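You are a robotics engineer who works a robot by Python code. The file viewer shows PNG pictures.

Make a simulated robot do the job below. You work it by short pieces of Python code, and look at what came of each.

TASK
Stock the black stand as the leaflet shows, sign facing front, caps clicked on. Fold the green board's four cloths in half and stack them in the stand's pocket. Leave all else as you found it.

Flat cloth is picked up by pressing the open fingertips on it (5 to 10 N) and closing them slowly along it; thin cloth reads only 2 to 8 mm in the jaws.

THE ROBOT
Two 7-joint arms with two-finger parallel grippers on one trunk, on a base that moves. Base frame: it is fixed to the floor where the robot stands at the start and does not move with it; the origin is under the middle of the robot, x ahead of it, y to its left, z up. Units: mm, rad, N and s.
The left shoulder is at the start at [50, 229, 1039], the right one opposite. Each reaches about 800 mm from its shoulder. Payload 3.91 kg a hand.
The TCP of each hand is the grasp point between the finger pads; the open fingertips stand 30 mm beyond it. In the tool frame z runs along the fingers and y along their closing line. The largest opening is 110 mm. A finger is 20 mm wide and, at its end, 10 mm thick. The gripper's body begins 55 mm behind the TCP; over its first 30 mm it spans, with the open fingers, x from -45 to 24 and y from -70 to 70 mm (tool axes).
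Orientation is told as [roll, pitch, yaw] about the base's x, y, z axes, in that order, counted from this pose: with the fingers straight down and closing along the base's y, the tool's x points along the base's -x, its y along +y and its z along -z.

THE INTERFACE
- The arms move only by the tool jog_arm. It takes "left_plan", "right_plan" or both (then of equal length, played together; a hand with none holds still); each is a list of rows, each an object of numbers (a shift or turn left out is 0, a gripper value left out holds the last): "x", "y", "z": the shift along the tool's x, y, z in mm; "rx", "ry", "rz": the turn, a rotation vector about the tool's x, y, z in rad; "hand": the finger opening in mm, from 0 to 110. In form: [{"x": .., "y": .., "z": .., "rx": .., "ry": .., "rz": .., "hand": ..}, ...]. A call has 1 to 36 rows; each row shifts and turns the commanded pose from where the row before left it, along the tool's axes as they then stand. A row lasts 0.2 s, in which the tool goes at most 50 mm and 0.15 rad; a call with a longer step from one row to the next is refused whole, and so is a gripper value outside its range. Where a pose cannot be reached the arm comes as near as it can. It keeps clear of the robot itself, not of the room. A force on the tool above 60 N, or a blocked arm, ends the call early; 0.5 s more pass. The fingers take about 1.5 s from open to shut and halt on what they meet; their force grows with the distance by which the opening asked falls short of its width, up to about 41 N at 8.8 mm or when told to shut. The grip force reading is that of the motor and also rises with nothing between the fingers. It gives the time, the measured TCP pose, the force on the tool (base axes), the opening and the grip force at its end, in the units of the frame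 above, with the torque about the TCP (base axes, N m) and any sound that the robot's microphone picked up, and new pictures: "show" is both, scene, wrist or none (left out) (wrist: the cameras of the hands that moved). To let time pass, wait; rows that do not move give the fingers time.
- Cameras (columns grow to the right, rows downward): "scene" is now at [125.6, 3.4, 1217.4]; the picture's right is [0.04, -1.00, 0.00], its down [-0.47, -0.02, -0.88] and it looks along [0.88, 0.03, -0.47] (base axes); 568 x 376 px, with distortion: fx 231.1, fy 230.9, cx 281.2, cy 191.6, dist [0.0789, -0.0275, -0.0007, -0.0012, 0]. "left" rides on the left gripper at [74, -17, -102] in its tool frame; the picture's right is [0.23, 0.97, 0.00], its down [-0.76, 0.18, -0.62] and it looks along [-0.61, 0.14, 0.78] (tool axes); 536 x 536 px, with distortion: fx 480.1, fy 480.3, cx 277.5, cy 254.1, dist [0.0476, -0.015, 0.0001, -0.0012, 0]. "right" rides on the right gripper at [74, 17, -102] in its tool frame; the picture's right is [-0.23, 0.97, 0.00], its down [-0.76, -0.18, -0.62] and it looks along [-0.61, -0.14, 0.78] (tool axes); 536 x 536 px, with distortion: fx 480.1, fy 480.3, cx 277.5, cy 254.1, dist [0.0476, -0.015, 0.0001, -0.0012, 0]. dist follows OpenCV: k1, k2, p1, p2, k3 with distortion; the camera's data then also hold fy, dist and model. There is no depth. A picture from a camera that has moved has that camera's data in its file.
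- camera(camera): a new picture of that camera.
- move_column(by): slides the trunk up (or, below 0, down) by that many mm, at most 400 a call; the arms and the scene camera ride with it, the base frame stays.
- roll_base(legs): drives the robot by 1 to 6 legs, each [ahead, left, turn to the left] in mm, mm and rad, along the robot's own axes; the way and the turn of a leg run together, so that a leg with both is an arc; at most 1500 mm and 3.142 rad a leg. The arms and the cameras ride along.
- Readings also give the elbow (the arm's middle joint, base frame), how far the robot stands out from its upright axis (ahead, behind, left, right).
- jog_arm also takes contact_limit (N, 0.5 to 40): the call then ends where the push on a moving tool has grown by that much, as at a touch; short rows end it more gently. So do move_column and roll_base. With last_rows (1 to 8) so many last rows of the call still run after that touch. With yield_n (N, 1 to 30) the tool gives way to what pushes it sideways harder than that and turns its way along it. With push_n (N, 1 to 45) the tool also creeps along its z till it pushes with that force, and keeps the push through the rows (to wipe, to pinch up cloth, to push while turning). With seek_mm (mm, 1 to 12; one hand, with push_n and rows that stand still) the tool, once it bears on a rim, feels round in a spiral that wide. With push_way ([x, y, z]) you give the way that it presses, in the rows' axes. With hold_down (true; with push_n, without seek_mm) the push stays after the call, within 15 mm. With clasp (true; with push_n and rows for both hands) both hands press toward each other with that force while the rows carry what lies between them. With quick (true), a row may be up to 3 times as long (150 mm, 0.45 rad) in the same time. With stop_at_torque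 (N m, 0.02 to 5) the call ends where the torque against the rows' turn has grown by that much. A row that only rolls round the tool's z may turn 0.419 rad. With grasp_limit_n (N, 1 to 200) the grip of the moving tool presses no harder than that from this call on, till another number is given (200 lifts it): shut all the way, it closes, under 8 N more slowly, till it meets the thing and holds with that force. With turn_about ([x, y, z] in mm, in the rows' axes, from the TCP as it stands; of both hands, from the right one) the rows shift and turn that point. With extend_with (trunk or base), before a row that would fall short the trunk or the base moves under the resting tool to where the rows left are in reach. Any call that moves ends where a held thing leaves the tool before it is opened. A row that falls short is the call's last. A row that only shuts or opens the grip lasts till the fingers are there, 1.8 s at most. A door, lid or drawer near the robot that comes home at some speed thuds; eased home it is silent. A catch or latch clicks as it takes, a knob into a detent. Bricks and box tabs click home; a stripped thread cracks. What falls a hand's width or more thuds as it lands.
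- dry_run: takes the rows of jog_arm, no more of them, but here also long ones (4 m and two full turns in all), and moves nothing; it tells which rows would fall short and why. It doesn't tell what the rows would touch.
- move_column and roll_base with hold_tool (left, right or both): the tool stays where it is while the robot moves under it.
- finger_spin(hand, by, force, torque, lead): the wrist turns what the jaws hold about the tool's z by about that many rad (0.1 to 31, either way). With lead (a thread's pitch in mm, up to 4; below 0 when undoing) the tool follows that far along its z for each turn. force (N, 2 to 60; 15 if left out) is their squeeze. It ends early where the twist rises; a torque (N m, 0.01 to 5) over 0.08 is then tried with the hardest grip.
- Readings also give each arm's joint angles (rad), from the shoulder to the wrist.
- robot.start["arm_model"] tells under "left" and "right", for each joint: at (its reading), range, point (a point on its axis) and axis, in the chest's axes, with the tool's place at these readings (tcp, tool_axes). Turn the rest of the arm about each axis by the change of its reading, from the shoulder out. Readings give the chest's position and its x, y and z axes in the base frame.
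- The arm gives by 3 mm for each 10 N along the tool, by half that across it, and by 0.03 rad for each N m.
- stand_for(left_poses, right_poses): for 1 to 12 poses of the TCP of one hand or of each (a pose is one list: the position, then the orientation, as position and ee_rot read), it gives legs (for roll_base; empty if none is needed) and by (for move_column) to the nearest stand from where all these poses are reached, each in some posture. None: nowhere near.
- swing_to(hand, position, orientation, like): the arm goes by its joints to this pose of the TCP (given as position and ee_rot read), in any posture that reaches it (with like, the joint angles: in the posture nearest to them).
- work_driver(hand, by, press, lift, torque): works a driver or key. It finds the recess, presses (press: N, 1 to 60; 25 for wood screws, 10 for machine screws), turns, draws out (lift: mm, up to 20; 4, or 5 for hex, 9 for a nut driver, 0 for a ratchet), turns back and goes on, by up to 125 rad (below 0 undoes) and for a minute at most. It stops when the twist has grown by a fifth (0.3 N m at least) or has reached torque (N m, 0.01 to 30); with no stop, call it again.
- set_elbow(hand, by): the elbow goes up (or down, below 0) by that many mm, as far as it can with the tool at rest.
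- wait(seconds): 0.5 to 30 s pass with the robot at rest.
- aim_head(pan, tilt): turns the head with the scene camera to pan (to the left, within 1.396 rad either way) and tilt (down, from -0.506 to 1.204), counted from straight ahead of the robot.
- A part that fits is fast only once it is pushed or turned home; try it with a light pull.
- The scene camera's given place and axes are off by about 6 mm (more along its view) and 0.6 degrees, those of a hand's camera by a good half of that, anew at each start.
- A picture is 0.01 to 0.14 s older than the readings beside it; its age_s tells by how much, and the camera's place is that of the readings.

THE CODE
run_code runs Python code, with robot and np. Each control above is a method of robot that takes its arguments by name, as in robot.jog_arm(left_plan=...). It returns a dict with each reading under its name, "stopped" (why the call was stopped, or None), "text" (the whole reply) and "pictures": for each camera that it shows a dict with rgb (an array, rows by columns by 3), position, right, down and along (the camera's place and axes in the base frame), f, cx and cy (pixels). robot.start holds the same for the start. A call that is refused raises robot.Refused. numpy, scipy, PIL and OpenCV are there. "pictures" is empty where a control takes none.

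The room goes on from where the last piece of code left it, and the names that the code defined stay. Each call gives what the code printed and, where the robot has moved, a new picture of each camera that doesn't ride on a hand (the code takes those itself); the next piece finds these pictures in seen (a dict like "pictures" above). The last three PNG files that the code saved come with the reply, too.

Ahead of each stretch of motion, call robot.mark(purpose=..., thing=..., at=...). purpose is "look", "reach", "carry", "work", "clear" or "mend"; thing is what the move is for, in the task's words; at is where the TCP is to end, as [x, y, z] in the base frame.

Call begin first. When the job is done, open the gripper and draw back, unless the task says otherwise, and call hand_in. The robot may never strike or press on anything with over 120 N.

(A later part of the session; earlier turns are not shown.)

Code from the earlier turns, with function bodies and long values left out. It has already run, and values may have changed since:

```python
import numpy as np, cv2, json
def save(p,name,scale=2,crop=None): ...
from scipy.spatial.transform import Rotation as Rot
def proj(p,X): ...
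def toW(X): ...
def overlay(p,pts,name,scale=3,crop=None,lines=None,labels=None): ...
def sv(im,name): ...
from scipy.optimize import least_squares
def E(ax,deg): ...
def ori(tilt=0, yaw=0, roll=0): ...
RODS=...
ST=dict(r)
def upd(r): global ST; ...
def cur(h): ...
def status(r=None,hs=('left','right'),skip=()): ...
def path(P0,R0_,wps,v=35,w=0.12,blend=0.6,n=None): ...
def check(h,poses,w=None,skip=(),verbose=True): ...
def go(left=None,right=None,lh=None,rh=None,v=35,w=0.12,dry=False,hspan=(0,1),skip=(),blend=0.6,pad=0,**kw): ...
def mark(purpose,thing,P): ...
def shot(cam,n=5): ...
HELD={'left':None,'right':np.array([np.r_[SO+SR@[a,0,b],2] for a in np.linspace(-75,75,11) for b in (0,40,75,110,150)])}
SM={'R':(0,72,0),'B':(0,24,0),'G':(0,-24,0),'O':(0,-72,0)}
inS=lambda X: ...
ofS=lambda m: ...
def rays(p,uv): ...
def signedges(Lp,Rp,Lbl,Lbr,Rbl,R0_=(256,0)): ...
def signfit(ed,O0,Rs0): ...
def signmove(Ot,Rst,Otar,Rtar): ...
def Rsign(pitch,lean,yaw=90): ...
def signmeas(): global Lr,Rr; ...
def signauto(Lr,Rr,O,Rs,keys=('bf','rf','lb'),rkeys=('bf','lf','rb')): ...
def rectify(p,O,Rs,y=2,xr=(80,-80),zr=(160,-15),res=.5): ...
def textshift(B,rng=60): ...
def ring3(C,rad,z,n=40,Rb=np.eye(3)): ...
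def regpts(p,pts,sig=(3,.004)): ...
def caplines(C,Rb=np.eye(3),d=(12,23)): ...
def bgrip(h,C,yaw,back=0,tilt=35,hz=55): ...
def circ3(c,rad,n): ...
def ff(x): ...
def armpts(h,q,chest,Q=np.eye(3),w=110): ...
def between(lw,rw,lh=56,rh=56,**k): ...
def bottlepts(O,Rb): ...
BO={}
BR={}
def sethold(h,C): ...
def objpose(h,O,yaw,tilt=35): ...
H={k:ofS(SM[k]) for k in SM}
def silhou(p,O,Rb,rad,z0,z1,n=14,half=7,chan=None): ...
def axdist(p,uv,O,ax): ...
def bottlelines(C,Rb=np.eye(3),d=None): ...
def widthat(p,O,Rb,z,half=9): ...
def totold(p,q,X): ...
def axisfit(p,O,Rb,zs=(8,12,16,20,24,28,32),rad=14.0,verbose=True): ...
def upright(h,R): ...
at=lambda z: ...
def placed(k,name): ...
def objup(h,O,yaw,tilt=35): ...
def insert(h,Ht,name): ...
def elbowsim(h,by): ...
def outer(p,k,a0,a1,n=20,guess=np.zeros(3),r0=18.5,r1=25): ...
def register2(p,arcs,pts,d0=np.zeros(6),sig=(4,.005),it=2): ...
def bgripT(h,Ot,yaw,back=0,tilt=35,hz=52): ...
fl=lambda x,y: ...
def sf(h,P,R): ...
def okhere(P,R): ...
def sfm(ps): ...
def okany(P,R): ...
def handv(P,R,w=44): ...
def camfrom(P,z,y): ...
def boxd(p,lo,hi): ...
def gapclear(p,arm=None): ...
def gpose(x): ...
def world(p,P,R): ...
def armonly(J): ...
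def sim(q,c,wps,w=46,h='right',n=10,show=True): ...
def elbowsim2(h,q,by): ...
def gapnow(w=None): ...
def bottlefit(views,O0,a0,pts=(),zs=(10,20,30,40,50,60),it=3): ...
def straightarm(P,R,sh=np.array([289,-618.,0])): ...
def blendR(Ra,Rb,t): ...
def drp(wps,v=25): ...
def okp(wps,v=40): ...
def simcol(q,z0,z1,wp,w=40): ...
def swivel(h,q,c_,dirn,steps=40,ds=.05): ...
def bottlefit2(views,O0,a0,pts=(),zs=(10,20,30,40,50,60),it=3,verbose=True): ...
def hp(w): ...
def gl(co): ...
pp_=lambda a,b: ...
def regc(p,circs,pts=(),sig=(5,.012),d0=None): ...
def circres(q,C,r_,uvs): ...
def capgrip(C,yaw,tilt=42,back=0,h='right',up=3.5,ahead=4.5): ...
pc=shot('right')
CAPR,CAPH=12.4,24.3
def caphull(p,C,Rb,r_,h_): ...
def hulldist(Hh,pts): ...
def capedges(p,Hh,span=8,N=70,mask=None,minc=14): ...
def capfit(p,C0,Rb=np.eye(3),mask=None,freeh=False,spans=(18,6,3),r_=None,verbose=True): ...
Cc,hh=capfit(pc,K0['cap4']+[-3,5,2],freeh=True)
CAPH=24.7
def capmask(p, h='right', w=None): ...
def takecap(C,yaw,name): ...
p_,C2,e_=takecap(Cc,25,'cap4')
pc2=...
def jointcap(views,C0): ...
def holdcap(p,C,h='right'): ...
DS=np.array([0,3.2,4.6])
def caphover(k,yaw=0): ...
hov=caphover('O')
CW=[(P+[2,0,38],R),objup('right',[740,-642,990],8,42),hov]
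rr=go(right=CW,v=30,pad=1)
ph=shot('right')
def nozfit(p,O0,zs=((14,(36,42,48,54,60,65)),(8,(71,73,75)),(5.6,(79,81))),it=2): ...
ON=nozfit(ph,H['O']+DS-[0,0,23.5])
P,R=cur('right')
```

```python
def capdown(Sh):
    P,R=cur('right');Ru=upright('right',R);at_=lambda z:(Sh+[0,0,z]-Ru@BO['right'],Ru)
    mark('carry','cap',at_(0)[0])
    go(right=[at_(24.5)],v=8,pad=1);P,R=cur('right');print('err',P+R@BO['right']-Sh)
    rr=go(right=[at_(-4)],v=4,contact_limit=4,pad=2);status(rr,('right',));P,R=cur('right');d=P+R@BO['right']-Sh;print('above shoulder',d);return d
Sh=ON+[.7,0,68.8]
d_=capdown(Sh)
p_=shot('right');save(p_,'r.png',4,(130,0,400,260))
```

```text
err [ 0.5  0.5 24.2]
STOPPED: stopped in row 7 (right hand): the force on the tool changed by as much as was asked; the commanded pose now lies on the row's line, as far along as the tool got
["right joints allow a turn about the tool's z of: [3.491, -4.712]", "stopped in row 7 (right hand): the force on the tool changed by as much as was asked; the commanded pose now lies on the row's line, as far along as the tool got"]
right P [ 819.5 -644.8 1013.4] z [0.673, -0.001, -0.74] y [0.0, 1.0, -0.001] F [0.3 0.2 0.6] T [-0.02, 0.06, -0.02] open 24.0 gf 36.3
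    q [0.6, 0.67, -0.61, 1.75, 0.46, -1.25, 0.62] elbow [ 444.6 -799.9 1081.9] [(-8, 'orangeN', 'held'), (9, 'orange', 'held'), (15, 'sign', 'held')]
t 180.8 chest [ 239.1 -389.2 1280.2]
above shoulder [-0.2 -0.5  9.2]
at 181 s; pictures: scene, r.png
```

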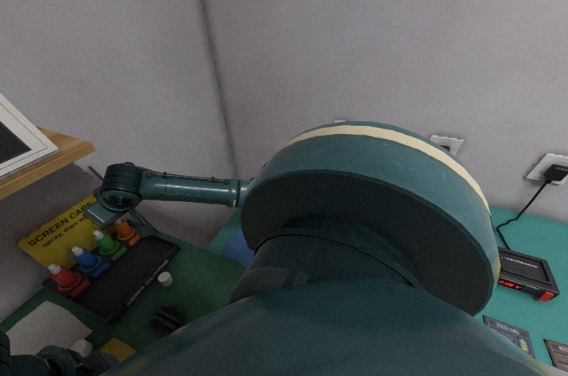

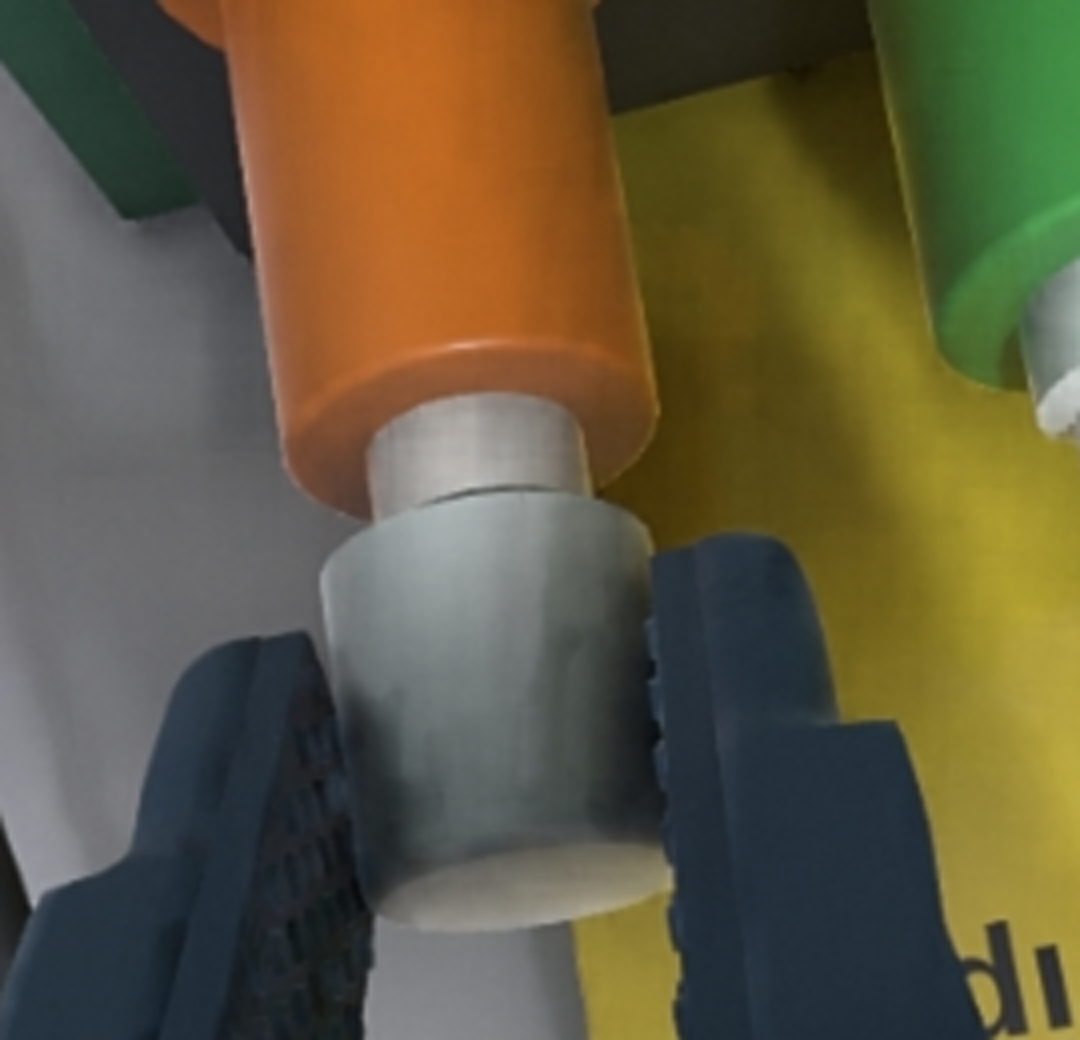

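```python
P,R=cur('right');way=(R.T@np.array([0,0,-1.])).round(4).tolist()
mark('work','cap',P-[0,0,9])
rr=upd(robot.jog_arm(right_plan=[{'x':0}]*7,push_n=22,push_way=way));status(rr,('right',))
P,R=cur('right');print('above shoulder',P+R@BO['right']-Sh)
p_=shot('right');save(p_,'r.png',4,(130,0,400,260))
```

```text
["right joints allow a turn about the tool's z of: [3.142, -4.712]"]
right P [ 819.4 -643.9 1011.6] z [0.693, 0.003, -0.721] y [-0.0, 1.0, 0.004] F [-1.1  0.4 21.6] T [0.06, -0.1, -0.02] open 24.0 gf 36.6
    q [0.58, 0.67, -0.6, 1.75, 0.44, -1.21, 0.63] elbow [ 441.4 -800.1 1079.2] [(-9, 'orangeN', 'held'), (7, 'orange', 'held'), (15, 'sign', 'held')]
t 182.4 chest [ 237.1 -388.1 1280.1]
above shoulder [0.5 0.5 7.8]
at 182 s; pictures: scene, r.png
```

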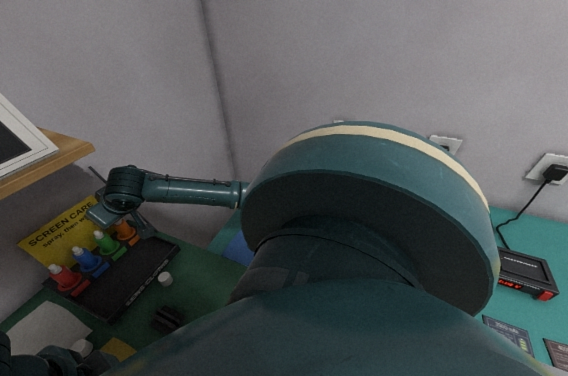

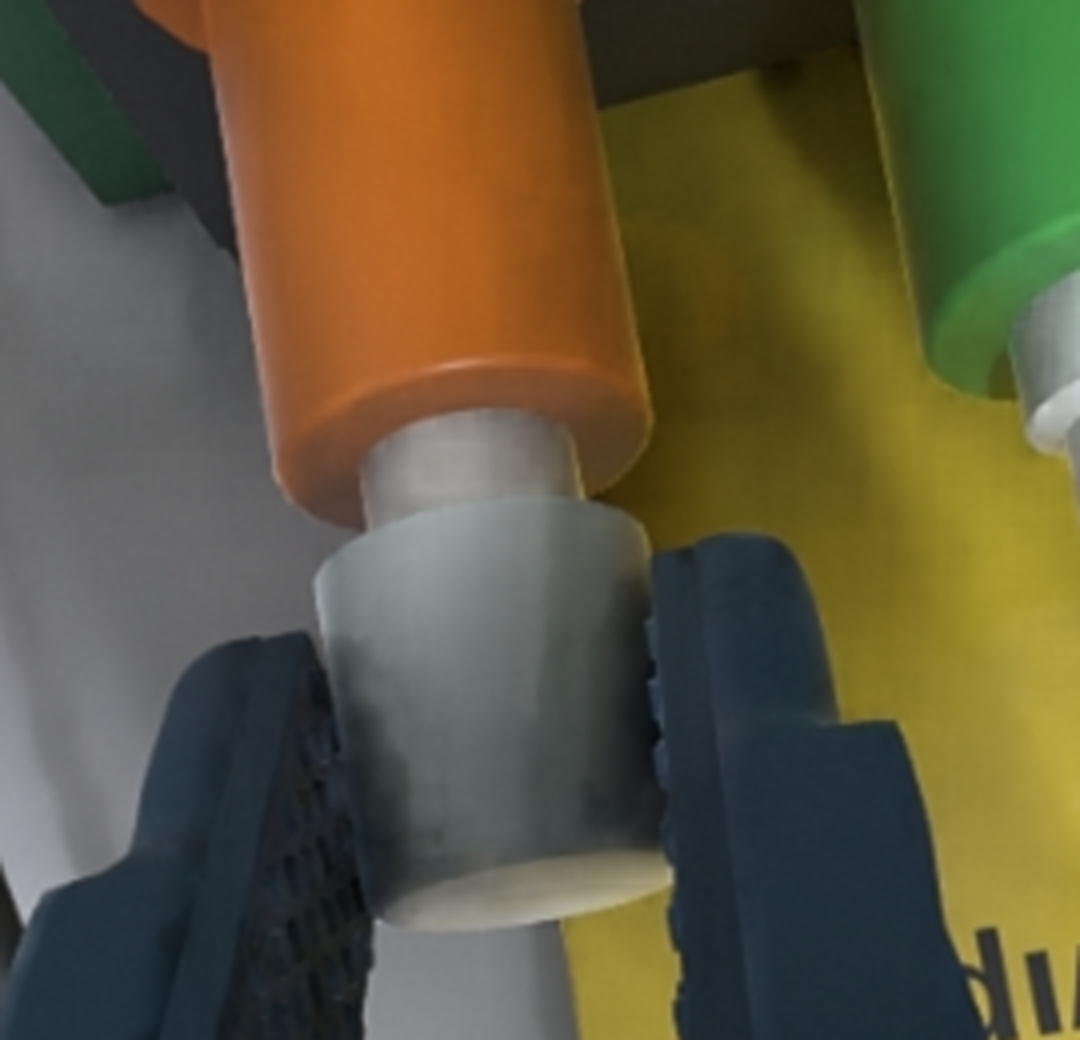

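```python
print(rr['text'])
rr=upd(robot.wait(seconds=.5));status(rr,('right',))
p2_=shot('right')
g=dict(p2_);g['rgb']=np.clip(255*(p2_['rgb']/255.)**.7,0,255).astype(np.uint8)
P,R=cur('right')
overlay(g,None,'o.png',6,(185,70,315,245),lines=caplines(P+R@BO['right'],R@BR['right'],d=(CAPR,CAPH)))
ON2=nozfit(p2_,ON,zs=((14,(30,36,42,48,54,60,65)),(8,(71,73))));print('cap-bottle',P+R@BO['right']-ON2)
```

```text
time: 182.4
left_position: [576.2, -248.9, 1071.0]
left_ee_rot: [-0.005, -0.07, -1.443]
left_contact_force: [-0.3, -2.6, 2.9]
left_mean force: [-0.32, -2.61, 2.94]
left_wrist_torque: [0.35, 0.01, 0.03]
left_opening: 79.9
left_gripper_force: 0.1
left_joint angles: [1.979, 0.098, -1.927, 2.224, 1.717, -1.019, 0.269]
left_elbow: [594.1, 31.0, 1396.9]
right_position: [974.2, -370.1, 1011.6]
right_ee_rot: [0.005, -0.765, 0.3]
right_contact_force: [-1.2, 0.0, 21.6]
right_mean force: [-1.24, -0.23, 16.23]
right_wrist_torque: [0.09, -0.08, -0.02]
right_opening: 24.0
right_gripper_force: 36.6
right_joint angles: [0.578, 0.667, -0.604, 1.749, 0.438, -1.21, 0.63]
right_elbow: [660.0, -632.0, 1079.2]
right joints allow a turn about the tool's z of: [3.142, -4.712]
trunk travel left (down, up): [-500.0, 3.0]
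robot x, y, heading: [343.0, -300.1, 0.307]
stands out: [610.0, 300.0, 310.0, 480.0]
chest position: [342.1, -299.7, 1280.1]
chest axes: [[0.9536, 0.3011, 0.0022], [-0.3011, 0.9536, -0.0009], [-0.0024, 0.0002, 1.0]]
head pan, tilt: [-1.15, 0.749]
right P [ 819.4 -643.9 1011.3] z [0.693, 0.003, -0.721] y [-0.0, 1.0, 0.004] F [-1.2  0.1 20.9] T [0.11, -0.12, 0.04] open 23.8 gf 36.5
    q [0.58, 0.67, -0.6, 1.75, 0.44, -1.21, 0.63] elbow [ 441.4 -800.1 1079.2] [(-9, 'orangeN', 'held'), (7, 'orange', 'held'), (15, 'sign', 'held')]
t 182.9 chest [ 237.1 -388.  1280.1]
noz [ 836.1 -643.7  903.2] [0.4 0.3 0. ] 16 [ 0.  -0.4 -0.3 -0.6  0.4 -0.2  0.   0.1 -0.1  0.6 -0.1  0.7  0.3  0.3
  0.4 -0.1]
cap-bottle [ 0.8  0.2 76.3]
at 183 s; pictures: scene, o.png
```

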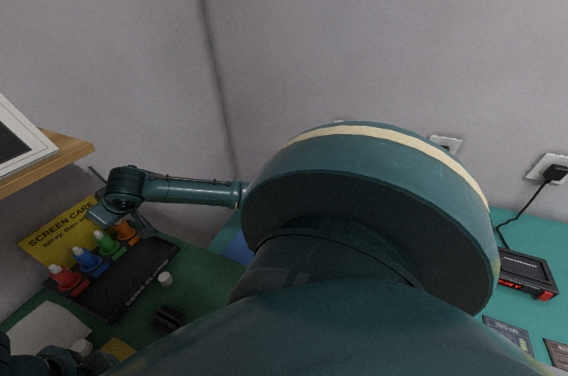

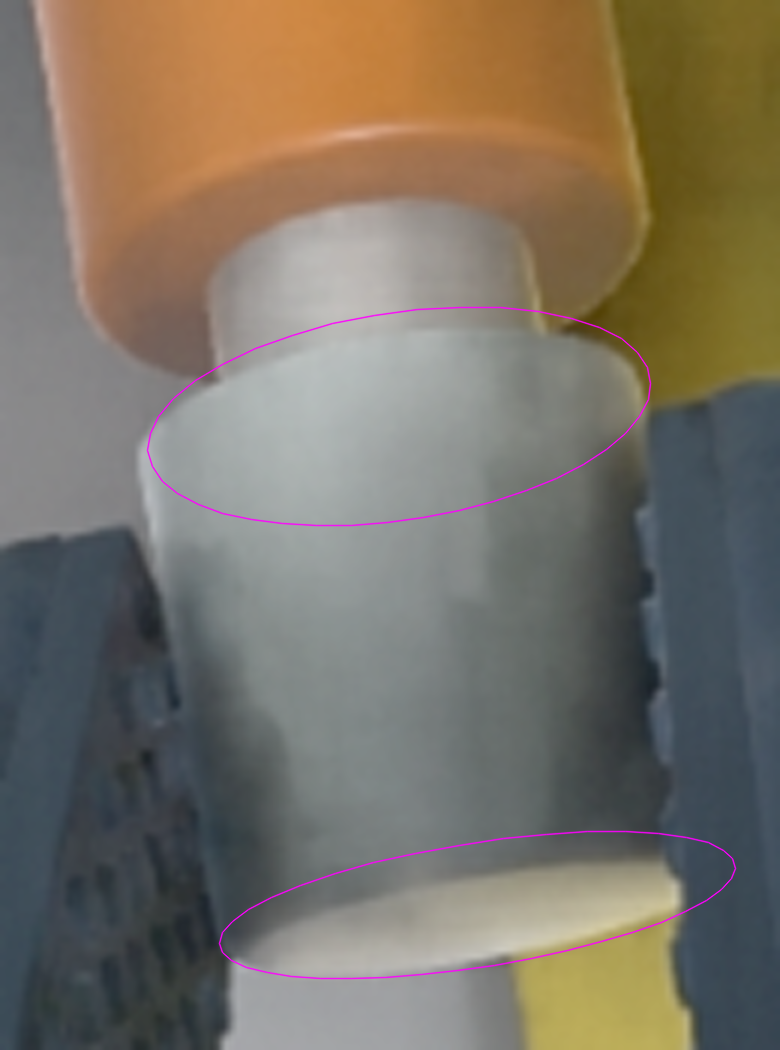

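```python
def shiftW(h,d,n=1,**kw):
    P,R=cur(h);t=R.T@np.array(d,float)/n
    return upd(robot.jog_arm(**{h+'_plan':[dict(zip('xyz',np.round(t,3).tolist()))]*n+[{'x':0}]*kw.pop('pad',1)},**kw))
mark('mend','cap',P+[-1,0,2])
P,R=cur('right');t1=R.T@np.array([0,0,6.5]);t2=R.T@np.array([-1.2,.7,1.])
rr=upd(robot.jog_arm(right_plan=[dict(zip('xyz',t1.tolist())),dict(zip('xyz',t2.tolist())),{'x':0},{'x':0}]));status(rr,('right',))
P,R=cur('right');print('above shoulder',P+R@BO['right']-Sh)
p3_=shot('right');g=dict(p3_);g['rgb']=np.clip(255*(p3_['rgb']/255.)**.7,0,255).astype(np.uint8)
overlay(g,None,'o.png',6,(185,70,315,245),lines=caplines(P+R@BO['right'],R@BR['right'],d=(CAPR,CAPH)))
ON3=nozfit(p3_,ON,zs=((14,(30,36,42,48,54,60,65)),(8,(71,73))));print('cap-bottle',P+R@BO['right']-ON3)
```

```text
["right joints allow a turn about the tool's z of: [3.142, -4.712]"]
right P [ 818.9 -643.7 1011.6] z [0.682, 0.001, -0.731] y [0.001, 1.0, 0.002] F [0.6 0.6 9.3] T [0.05, -0.1, -0.02] open 23.8 gf 36.6
    q [0.58, 0.66, -0.6, 1.75, 0.44, -1.23, 0.63] elbow [ 442.6 -799.5 1080. ] [(-9, 'orangeN', 'held'), (7, 'orange', 'held'), (16, 'sign', 'held')]
t 183.8 chest [ 238.7 -388.4 1280.2]
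above shoulder [-0.4  0.7  7.6]
noz [ 835.6 -643.6  903.2] [-0.2  0.4  0. ] 17 [-0.5 -0.9 -0.6  0.2 -0.8  0.1  0.2 -0.3  0.2 -0.1  0.5  0.7  1.   0.3
 -0.1  0.4  1.1]
cap-bottle [ 0.5  0.3 76.4]
at 184 s; pictures: scene, o.png
```

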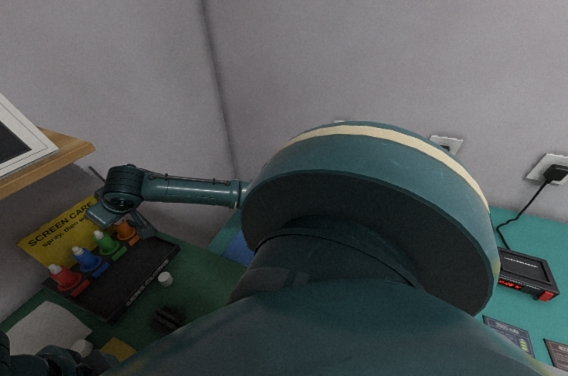

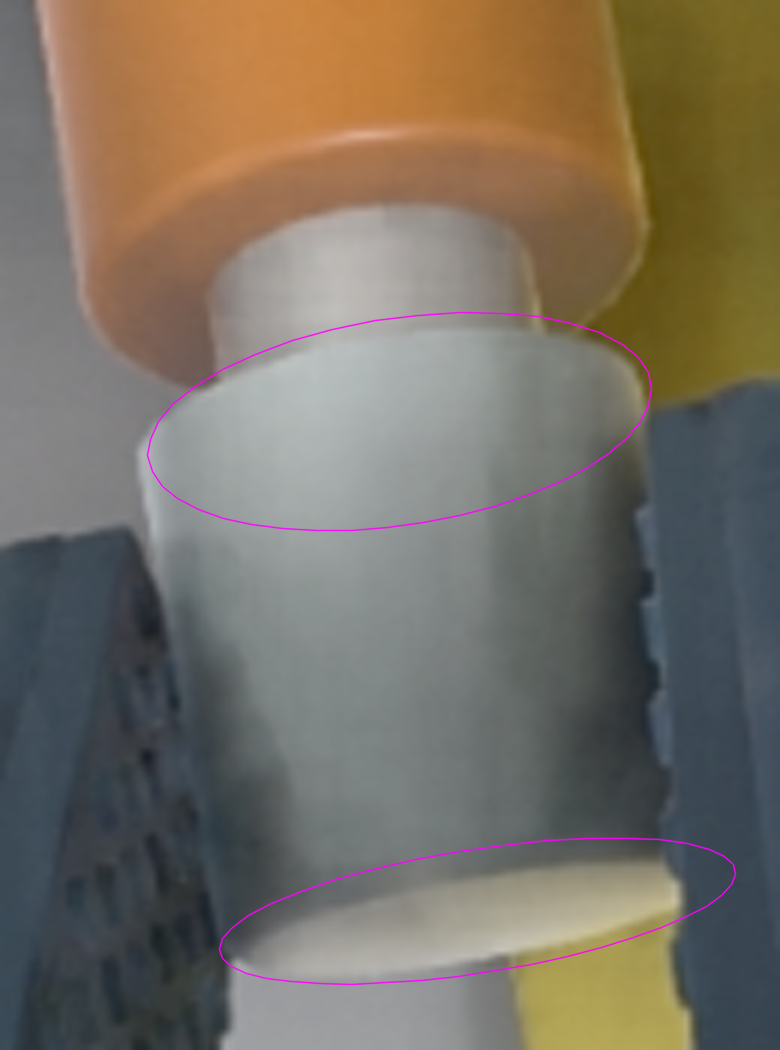

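```python
P,R=cur('right')
dR=E('y',2.7)   # in-hand slip: cap top leans away from the camera
piv=BO['right']+BR['right'][:,2]*14
BR['right']=R.T@dR@R@BR['right'];BO['right']=piv-BR['right'][:,2]*13.6+[0,-.3,0];print(BO['right'],R@BR['right'][:,2])
rv=R.T@np.array([0,-np.radians(2.7),0]);t1=R.T@np.array([0,0,6.]);t2=R.T@np.array([-.8,.3,.8])
rows=[dict(zip('xyz',t1.tolist())),dict(zip(('x','y','z','rx','ry','rz'),np.r_[t2,rv].tolist())),{'x':0},{'x':0}]
print(np.round((R@Rot.from_rotvec(rv).as_matrix())@BR['right'][:,2],3))
rr=upd(robot.jog_arm(right_plan=rows,turn_about=BO['right'].tolist()));status(rr,('right',))
P,R=cur('right');print('above shoulder',P+R@BO['right']-Sh,R@BR['right'][:,2])
p3_=shot('right');g=dict(p3_);g['rgb']=np.clip(255*(p3_['rgb']/255.)**.7,0,255).astype(np.uint8)
overlay(g,None,'o.png',6,(185,70,315,245),lines=caplines(P+R@BO['right'],R@BR['right'],d=(CAPR,CAPH)))
ON3=nozfit(p3_,ON,zs=((14,(30,36,42,48,54,60,65)),(8,(71,73))));print('cap-bottle',P+R@BO['right']-ON3)
```

```text
[ 9.6  0.  34.3] [ 0. -0.  1.]
[-0. -0.  1.]
["right joints allow a turn about the tool's z of: [2.967, -4.887]"]
right P [ 815.8 -643.6 1011.6] z [0.707, -0.003, -0.707] y [-0.001, 1.0, -0.005] F [0.5 0.  1.5] T [0.0, 0.08, 0.0] open 23.8 gf 36.3
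    q [0.56, 0.68, -0.6, 1.78, 0.41, -1.2, 0.65] elbow [ 436.3 -802.9 1076.8] [(-8, 'orangeN', 'held'), (8, 'orange', 'held'), (18, 'greenN', 'finger')]
t 184.7 chest [ 239.3 -389.1 1280.1]
above shoulder [-3.1  0.3  8.6] [-0.  0.  1.]
noz [ 834.3 -643.7  903.2] [-1.4  0.3  0. ] 16 [ 0.5 -2.3 -0.4 -1.1  0.6 -0.1  0.3  0.  -0.4  1.2 -0.4  2.5 -0.   0.5
  0.1  0.5]
cap-bottle [-1.  -0.  77.4]
at 185 s; pictures: scene, o.png
```

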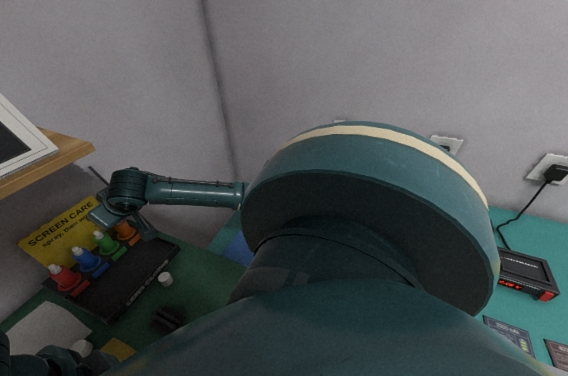

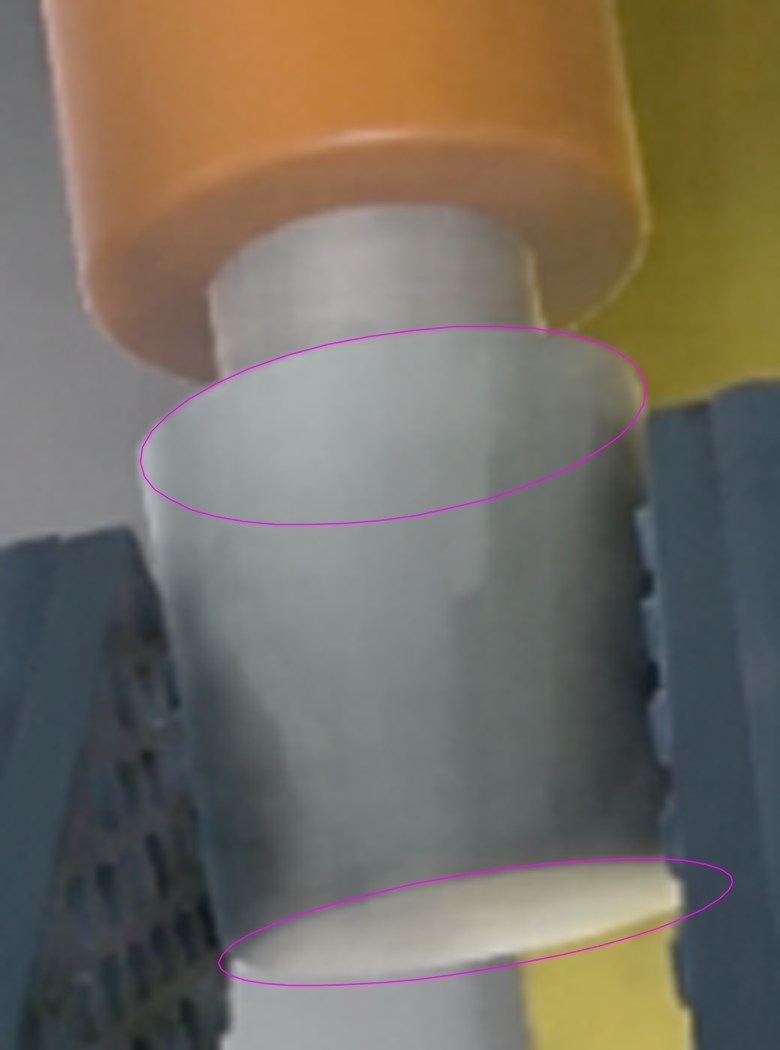

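```python
P,R=cur('right');way=(R.T@np.array([0,0,-1.])).round(4).tolist()
mark('work','cap',P-[0,0,8])
rr=upd(robot.jog_arm(right_plan=[{'x':0}]*3,push_n=30,push_way=way,seek_mm=4));status(rr,('right',))
P,R=cur('right');print('above shoulder',P+R@BO['right']-Sh)
p4_=shot('right');g=dict(p4_);g['rgb']=np.clip(255*(p4_['rgb']/255.)**.7,0,255).astype(np.uint8)
overlay(g,None,'o.png',6,(185,70,315,245),lines=caplines(P+R@BO['right'],R@BR['right'],d=(CAPR,CAPH)))
```

```text
STOPPED: stopped in row 3 (right hand): it sank and bears again, or is held from two sides; the commanded pose is now the measured one
["right joints allow a turn about the tool's z of: [2.618, -4.887]", 'the right tool went since the first touch: [-1.2, -0.4, -7.4]', 'heard: snap', 'stopped in row 3 (right hand): it sank and bears again, or is held from two sides; the commanded pose is now the measured one']
right P [ 815.7 -643.  1003.5] z [0.742, 0.007, -0.67] y [-0.004, 1.0, 0.006] F [-1.4  0.   2.9] T [0.04, -0.02, 0.01] open 23.8 gf 36.3
    q [0.51, 0.68, -0.59, 1.78, 0.36, -1.13, 0.67] elbow [ 426.8 -802.9 1071. ] [(-13, 'orangeN', 'held'), (1, 'orange', 'held'), (15, 'greenN', 'finger')]
t 188.1 chest [ 238.6 -388.8 1279.9]
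above shoulder [-1.7  1.3  1.4]
at 188 s; pictures: scene, o.png
```

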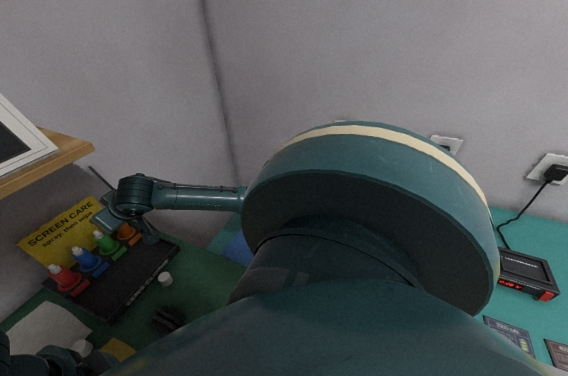

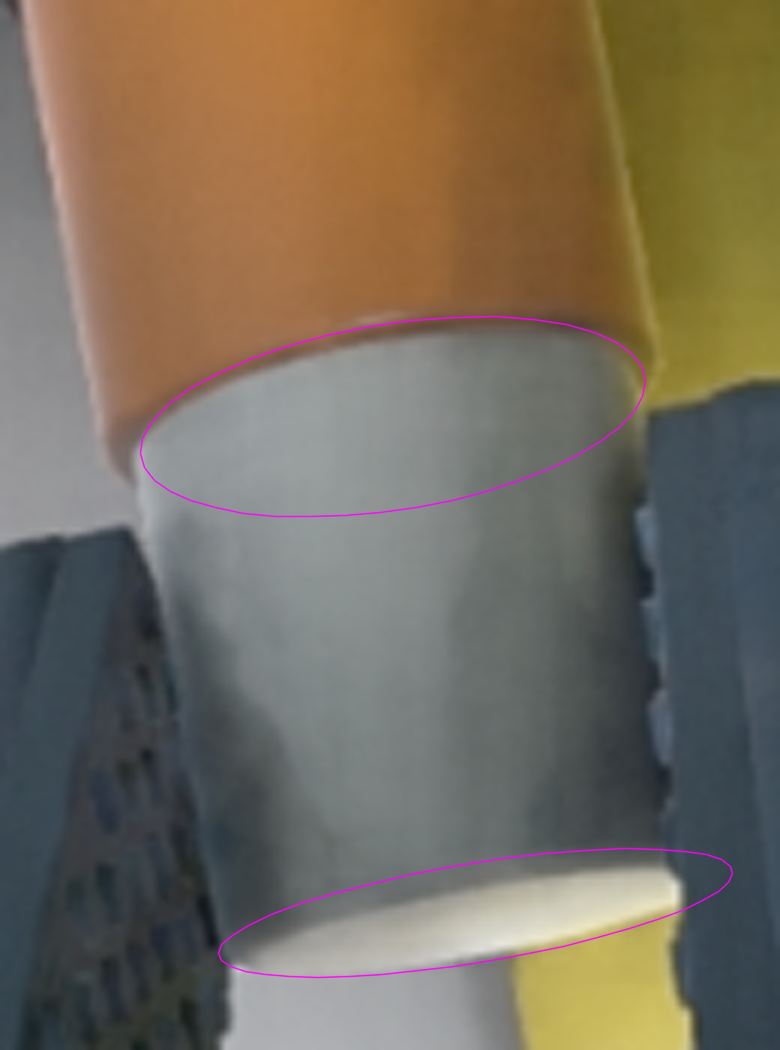

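```python
def pullcheck(name='o.png'):
    P,R=cur('right');mark('work','cap',P)
    pa=shot('right');rr=shiftW('right',[0,0,5.5],2,pad=2);status(rr,('right',));pb=shot('right')
    sv(np.hstack([cv2.resize(x['rgb'][0:260,150:370],None,fx=3,fy=3,interpolation=cv2.INTER_CUBIC) for x in (pa,pb)]),name)
    return pa,pb
pa,pb=pullcheck()
```

```text
["right joints allow a turn about the tool's z of: [2.618, -4.887]"]
right P [ 817.7 -643.5 1006.9] z [0.739, 0.007, -0.674] y [-0.004, 1.0, 0.006] F [-0.5  0.5 -0.7] T [-0.03, 0.03, -0.04] open 23.8 gf 36.8
    q [0.52, 0.67, -0.59, 1.78, 0.37, -1.14, 0.66] elbow [ 429.  -802.7 1071.9] [(-12, 'orangeN', 'held'), (3, 'orange', 'held'), (15, 'sign', 'held')]
t 188.9 chest [ 239.7 -388.9 1280.1]
at 189 s; pictures: scene, o.png
```

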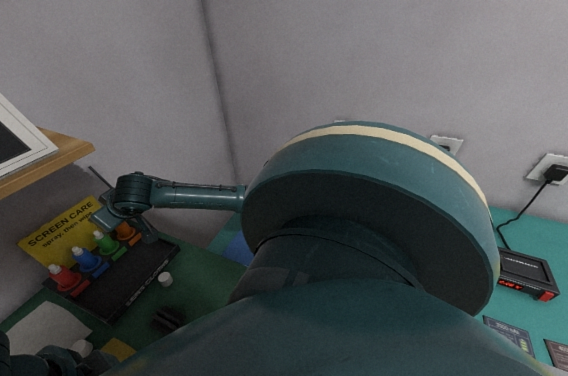

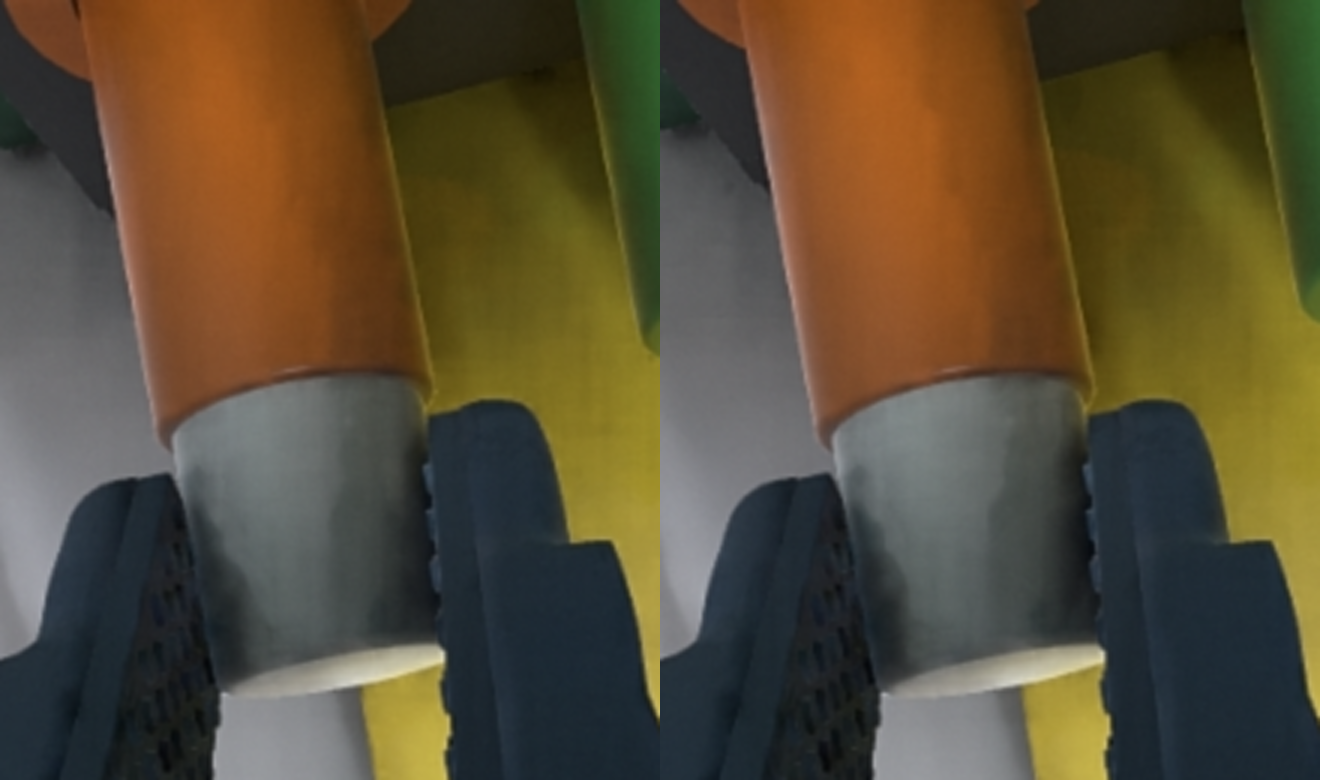

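```python
def capped(k,name):
    c_=ofS(SM[k])-[0,0,24];RODS[name+'N']=(c_+[0,0,70],c_+[0,0,82],12.5)
def letgo_to(hv,via,dz=-4.2):
    P,R=cur('right');mark('clear','cap',P+[-55,0,8]);t=R.T@np.array([0,0,dz/2]);row=dict(zip('xyz',t.tolist()))
    rr=upd(robot.jog_arm(right_plan=[row,row,{'hand':28},{'hand':35}]));HELD['right']=None;print(toW(rr['right_contact_force']),rr['right_opening'])
    P,R=cur('right');CW=[(P+[-58,0,6],R)]+via+[(hv[0]+[0,0,10],hv[1]),hv]
    check('right',path(*cur('right'),CW,30),42)
    mark('reach','cap',hv[0])
    rr=go(right=CW,rh=42,hspan=(.35,1),v=30,pad=1);status(rr,('right',))
capped('O','orange')
K3=np.array([652,-591,896.])
hv=capgrip(K3,15,back=32)
letgo_to(hv,[((680,-615,985),ori(43,10))])
pc=shot('right');save(pc,'r.png',2)
Cc,hh=capfit(pc,K3,spans=(12,5,3),mask=capmask(pc))
overlay(pc,None,'o.png',5,(190,50,330,200),lines=caplines(Cc,d=(CAPR,hh)))
```

```text
[-0.  -0.1  0. ] 34.8
check right 10 rows; ikerr 0.0 [(8, ('orangeN', 'finger')), (10, ('greenN', 'finger')), (16, ('green', 'finger')), (18, ('orange', 'finger')), (20, ('holder', 'finger'))] q [-0.02, 0.97, -0.6, 2.34, 0.23, -1.06, 0.8] elbow [ 303.4 -867.6 1096. ]
["right joints allow a turn about the tool's z of: [2.793, -4.887]"]
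right P [ 613.9 -600.1  951.6] z [0.65, 0.167, -0.741] y [-0.254, 0.967, -0.005] F [-0.6  0.7 -0.1] T [-0.06, -0.05, -0.08] open 41.8 gf 0.0
    q [-0.02, 0.97, -0.61, 2.34, 0.22, -1.06, 0.8] elbow [ 303.  -866.9 1094.9] [(19, 'holder', 'finger'), (26, 'cap3', 'finger'), (32, 'board', 'finger')]
t 192.6 chest [ 239.7 -388.8 1280.4]
cap [ 652.8 -590.4  896.4] h 24.7 66 med 0.20 px
at 193 s; pictures: scene, r.png, o.png
```

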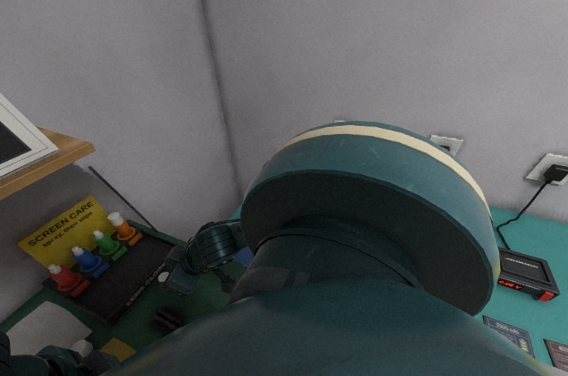

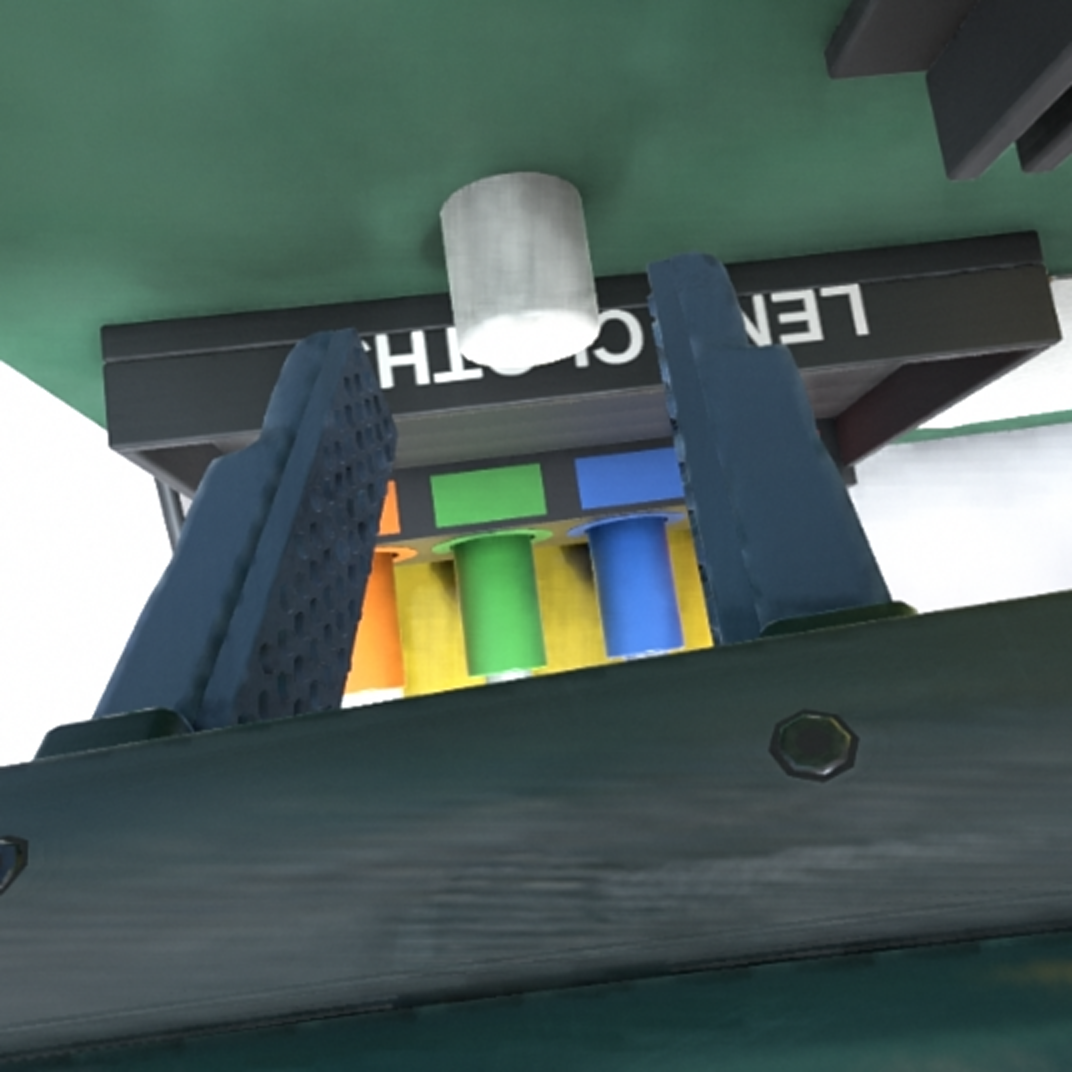

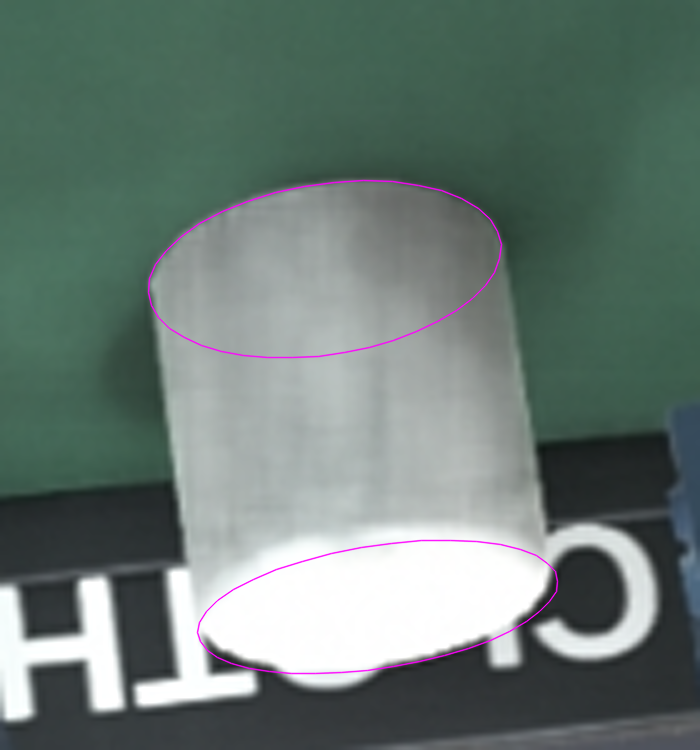

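```python
def caphover(k,yaw=0): return objup('right',H[k]+DS+[-14,0,65.5+7],yaw,42)
def pickcap(Cc,yaw,name):
    p_,C2,e_=takecap(Cc,yaw,name)
    assert abs(e_[1])<1.6 and np.linalg.norm(e_)<3.5
    rr=upd(robot.jog_arm(right_plan=[{'hand':32},{'hand':26},{'hand':15},{'x':0},{'x':0}]));print(rr['right_opening'],rr['right_gripper_force'])
    assert 22<rr['right_opening']<26
    holdcap(shot('right'),C2);RODS.pop(name)
def tonozzle(k,via):
    P,R=cur('right');hov=caphover(k)
    CW=[(P+[0,0,38],R)]+via+[hov]
    o=check('right',path(*cur('right'),CW,30));assert o[0][0]>4
    mark('carry','cap',hov[0])
    rr=go(right=CW,v=30,pad=1);status(rr,('right',))
    ph=shot('right');ON=nozfit(ph,H[k]+DS-[0,0,23.5]);P,R=cur('right')
    overlay(ph,None,'o.png',4,(130,0,400,260),lines=bottlelines(ON+[0,0,.8])+caplines(P+R@BO['right'],R@BR['right'],d=(CAPR,CAPH)));return ON
pickcap(Cc,15,'cap3')
ON=tonozzle('G',[objup('right',[745,-595,988],5,42)])
```

```text
["right joints allow a turn about the tool's z of: [2.618, -4.887]"]
right P [ 636.2 -594.6  929.1] z [0.647, 0.178, -0.742] y [-0.263, 0.965, 0.002] F [ 0.1  0.4 -0.1] T [-0.03, -0.0, -0.03] open 41.8 gf 0.0
    q [0.03, 0.9, -0.64, 2.22, 0.22, -1.01, 0.75] elbow [ 312.9 -852.3 1078. ] [(9, 'board', 'finger'), (14, 'holder', 'finger'), (19, 'stand', 'finger')]
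t 194.2 chest [ 239.7 -388.9 1280.4]
cap [ 653.1 -590.7  896.1] h 24.7 65 med 0.18 px
off [ 0.1 -0.1  0.6]
23.8 36.9
cap [ 652.7 -590.   896.4] h 24.7 29 med 0.12 px
in hand [ 9.2  0.  36.2]
check right 9 rows; ikerr 0.0 [(10, ('shelf', 'wrist')), (13, ('greenN', 'held')), (14, ('board', 'held')), (22, ('stand', 'finger')), (24, ('stand', 'held'))] q [0.62, 0.57, -0.63, 1.84, 0.38, -1.39, 0.69] elbow [ 458.8 -775.5 1072.5]
["right joints allow a turn about the tool's z of: [2.618, -4.887]"]
right P [ 803.9 -596.3 1032.1] z [0.666, 0.003, -0.746] y [-0.004, 1.0, 0.0] F [0.  0.1 0.3] T [0.01, 0.04, 0.0] open 23.8 gf 36.8
    q [0.62, 0.58, -0.64, 1.84, 0.39, -1.39, 0.69] elbow [ 458.7 -777.1 1074. ] [(10, 'shelf', 'wrist'), (13, 'greenN', 'held'), (28, 'green', 'held')]
t 198.2 chest [ 239.6 -388.9 1280.1]
noz [ 835.1 -596.   903.2] [-0.8  0.   0. ] 18 [-0.8  1.6 -0.1 -0.  -0.6  0.3  0.4 -0.4  0.7 -0.2  0.3 -0.1  0.3 -0.1
  0.3 -0.6 -0.3  0.2]
at 198 s; pictures: scene, o.png
```

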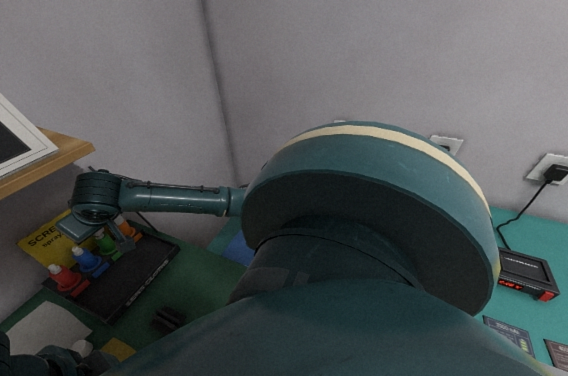

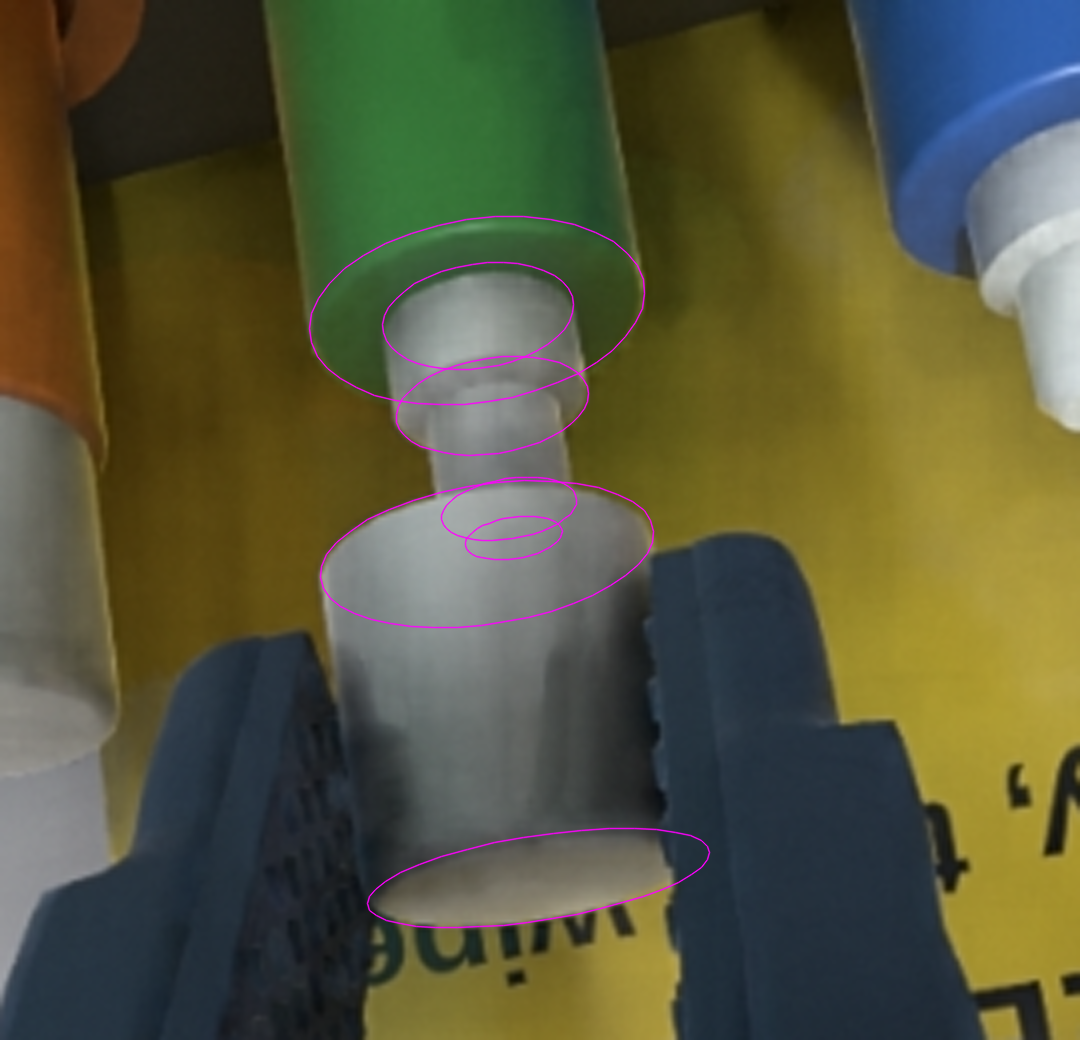

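```python
status(ST,('right',));print(ON)
def presscap(ON):
    Sh=ON+[-.6,.1,69.3]
    d_=capdown(Sh)
    assert d_[2]<11.5
    P,R=cur('right');way=(R.T@np.array([0,0,-1.])).round(4).tolist()
    mark('work','cap',P-[0,0,d_[2]])
    rr=upd(robot.jog_arm(right_plan=[{'x':0}]*3,push_n=30,push_way=way,seek_mm=4));status(rr,('right',))
    P,R=cur('right');print('above shoulder',P+R@BO['right']-Sh);return rr
rr=presscap(ON)
if 'snap' in rr['text']: pa,pb=pullcheck()
else: save(shot('right'),'o.png',4,(130,0,400,260))
```

```text
["right joints allow a turn about the tool's z of: [2.618, -4.887]"]
right P [ 803.9 -596.3 1032.1] z [0.666, 0.003, -0.746] y [-0.004, 1.0, 0.0] F [0.  0.1 0.3] T [0.01, 0.04, 0.0] open 23.8 gf 36.8
    q [0.62, 0.58, -0.64, 1.84, 0.39, -1.39, 0.69] elbow [ 458.7 -777.1 1074. ] [(10, 'shelf', 'wrist'), (13, 'greenN', 'held'), (28, 'green', 'held')]
t 198.2 chest [ 239.6 -388.9 1280.1]
[ 835.1 -596.   903.2]
err [ 0.4 -0.8 24.3]
STOPPED: stopped in row 8 (right hand): the force on the tool changed by as much as was asked; the commanded pose now lies on the row's line, as far along as the tool got
["right joints allow a turn about the tool's z of: [2.618, -4.887]", "stopped in row 8 (right hand): the force on the tool changed by as much as was asked; the commanded pose now lies on the row's line, as far along as the tool got"]
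right P [ 818.  -595.5 1013.7] z [0.668, 0.008, -0.744] y [-0.004, 1.0, 0.007] F [ 0.2 -0.2  0.2] T [0.02, 0.03, 0.02] open 23.8 gf 36.2
    q [0.62, 0.55, -0.65, 1.75, 0.37, -1.32, 0.67] elbow [ 460.4 -769.4 1070.1] [(-8, 'greenN', 'held'), (8, 'green', 'held'), (16, 'sign', 'held')]
t 201.4 chest [ 239.4 -388.8 1280. ]
above shoulder [0.8 0.7 8.2]
STOPPED: stopped in row 3 (right hand): it sank and bears again, or is held from two sides; the commanded pose is now the measured one
["right joints allow a turn about the tool's z of: [2.443, -4.887]", 'the right tool went since the first touch: [0.2, 1.6, -7.5]', 'heard: snap', 'stopped in row 3 (right hand): it sank and bears again, or is held from two sides; the commanded pose is now the measured one']
right P [ 817.8 -594.5 1005.7] z [0.702, 0.001, -0.712] y [0.001, 1.0, 0.004] F [-1.4 -0.3  3.7] T [-0.02, 0.13, -0.03] open 23.8 gf 36.4
    q [0.58, 0.55, -0.65, 1.76, 0.31, -1.27, 0.7] elbow [ 452.9 -769.2 1063.1] [(-13, 'greenN', 'held'), (2, 'green', 'held'), (14, 'blueN', 'finger')]
t 204.9 chest [ 239.2 -388.8 1279.6]
above shoulder [2.1 1.5 1. ]
["right joints allow a turn about the tool's z of: [2.443, -4.887]"]
right P [ 818.1 -595.4 1008.7] z [0.7, 0.003, -0.714] y [0.001, 1.0, 0.005] F [-1.6 -0.5 -0.6] T [-0.02, 0.21, 0.0] open 23.8 gf 36.8
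    q [0.59, 0.55, -0.65, 1.76, 0.32, -1.28, 0.69] elbow [ 453.7 -770.4 1064.1] [(-12, 'greenN', 'held'), (4, 'green', 'held'), (15, 'blueN', 'finger')]
t 205.8 chest [ 239.4 -388.9 1280.1]
at 206 s; pictures: scene, o.png
```

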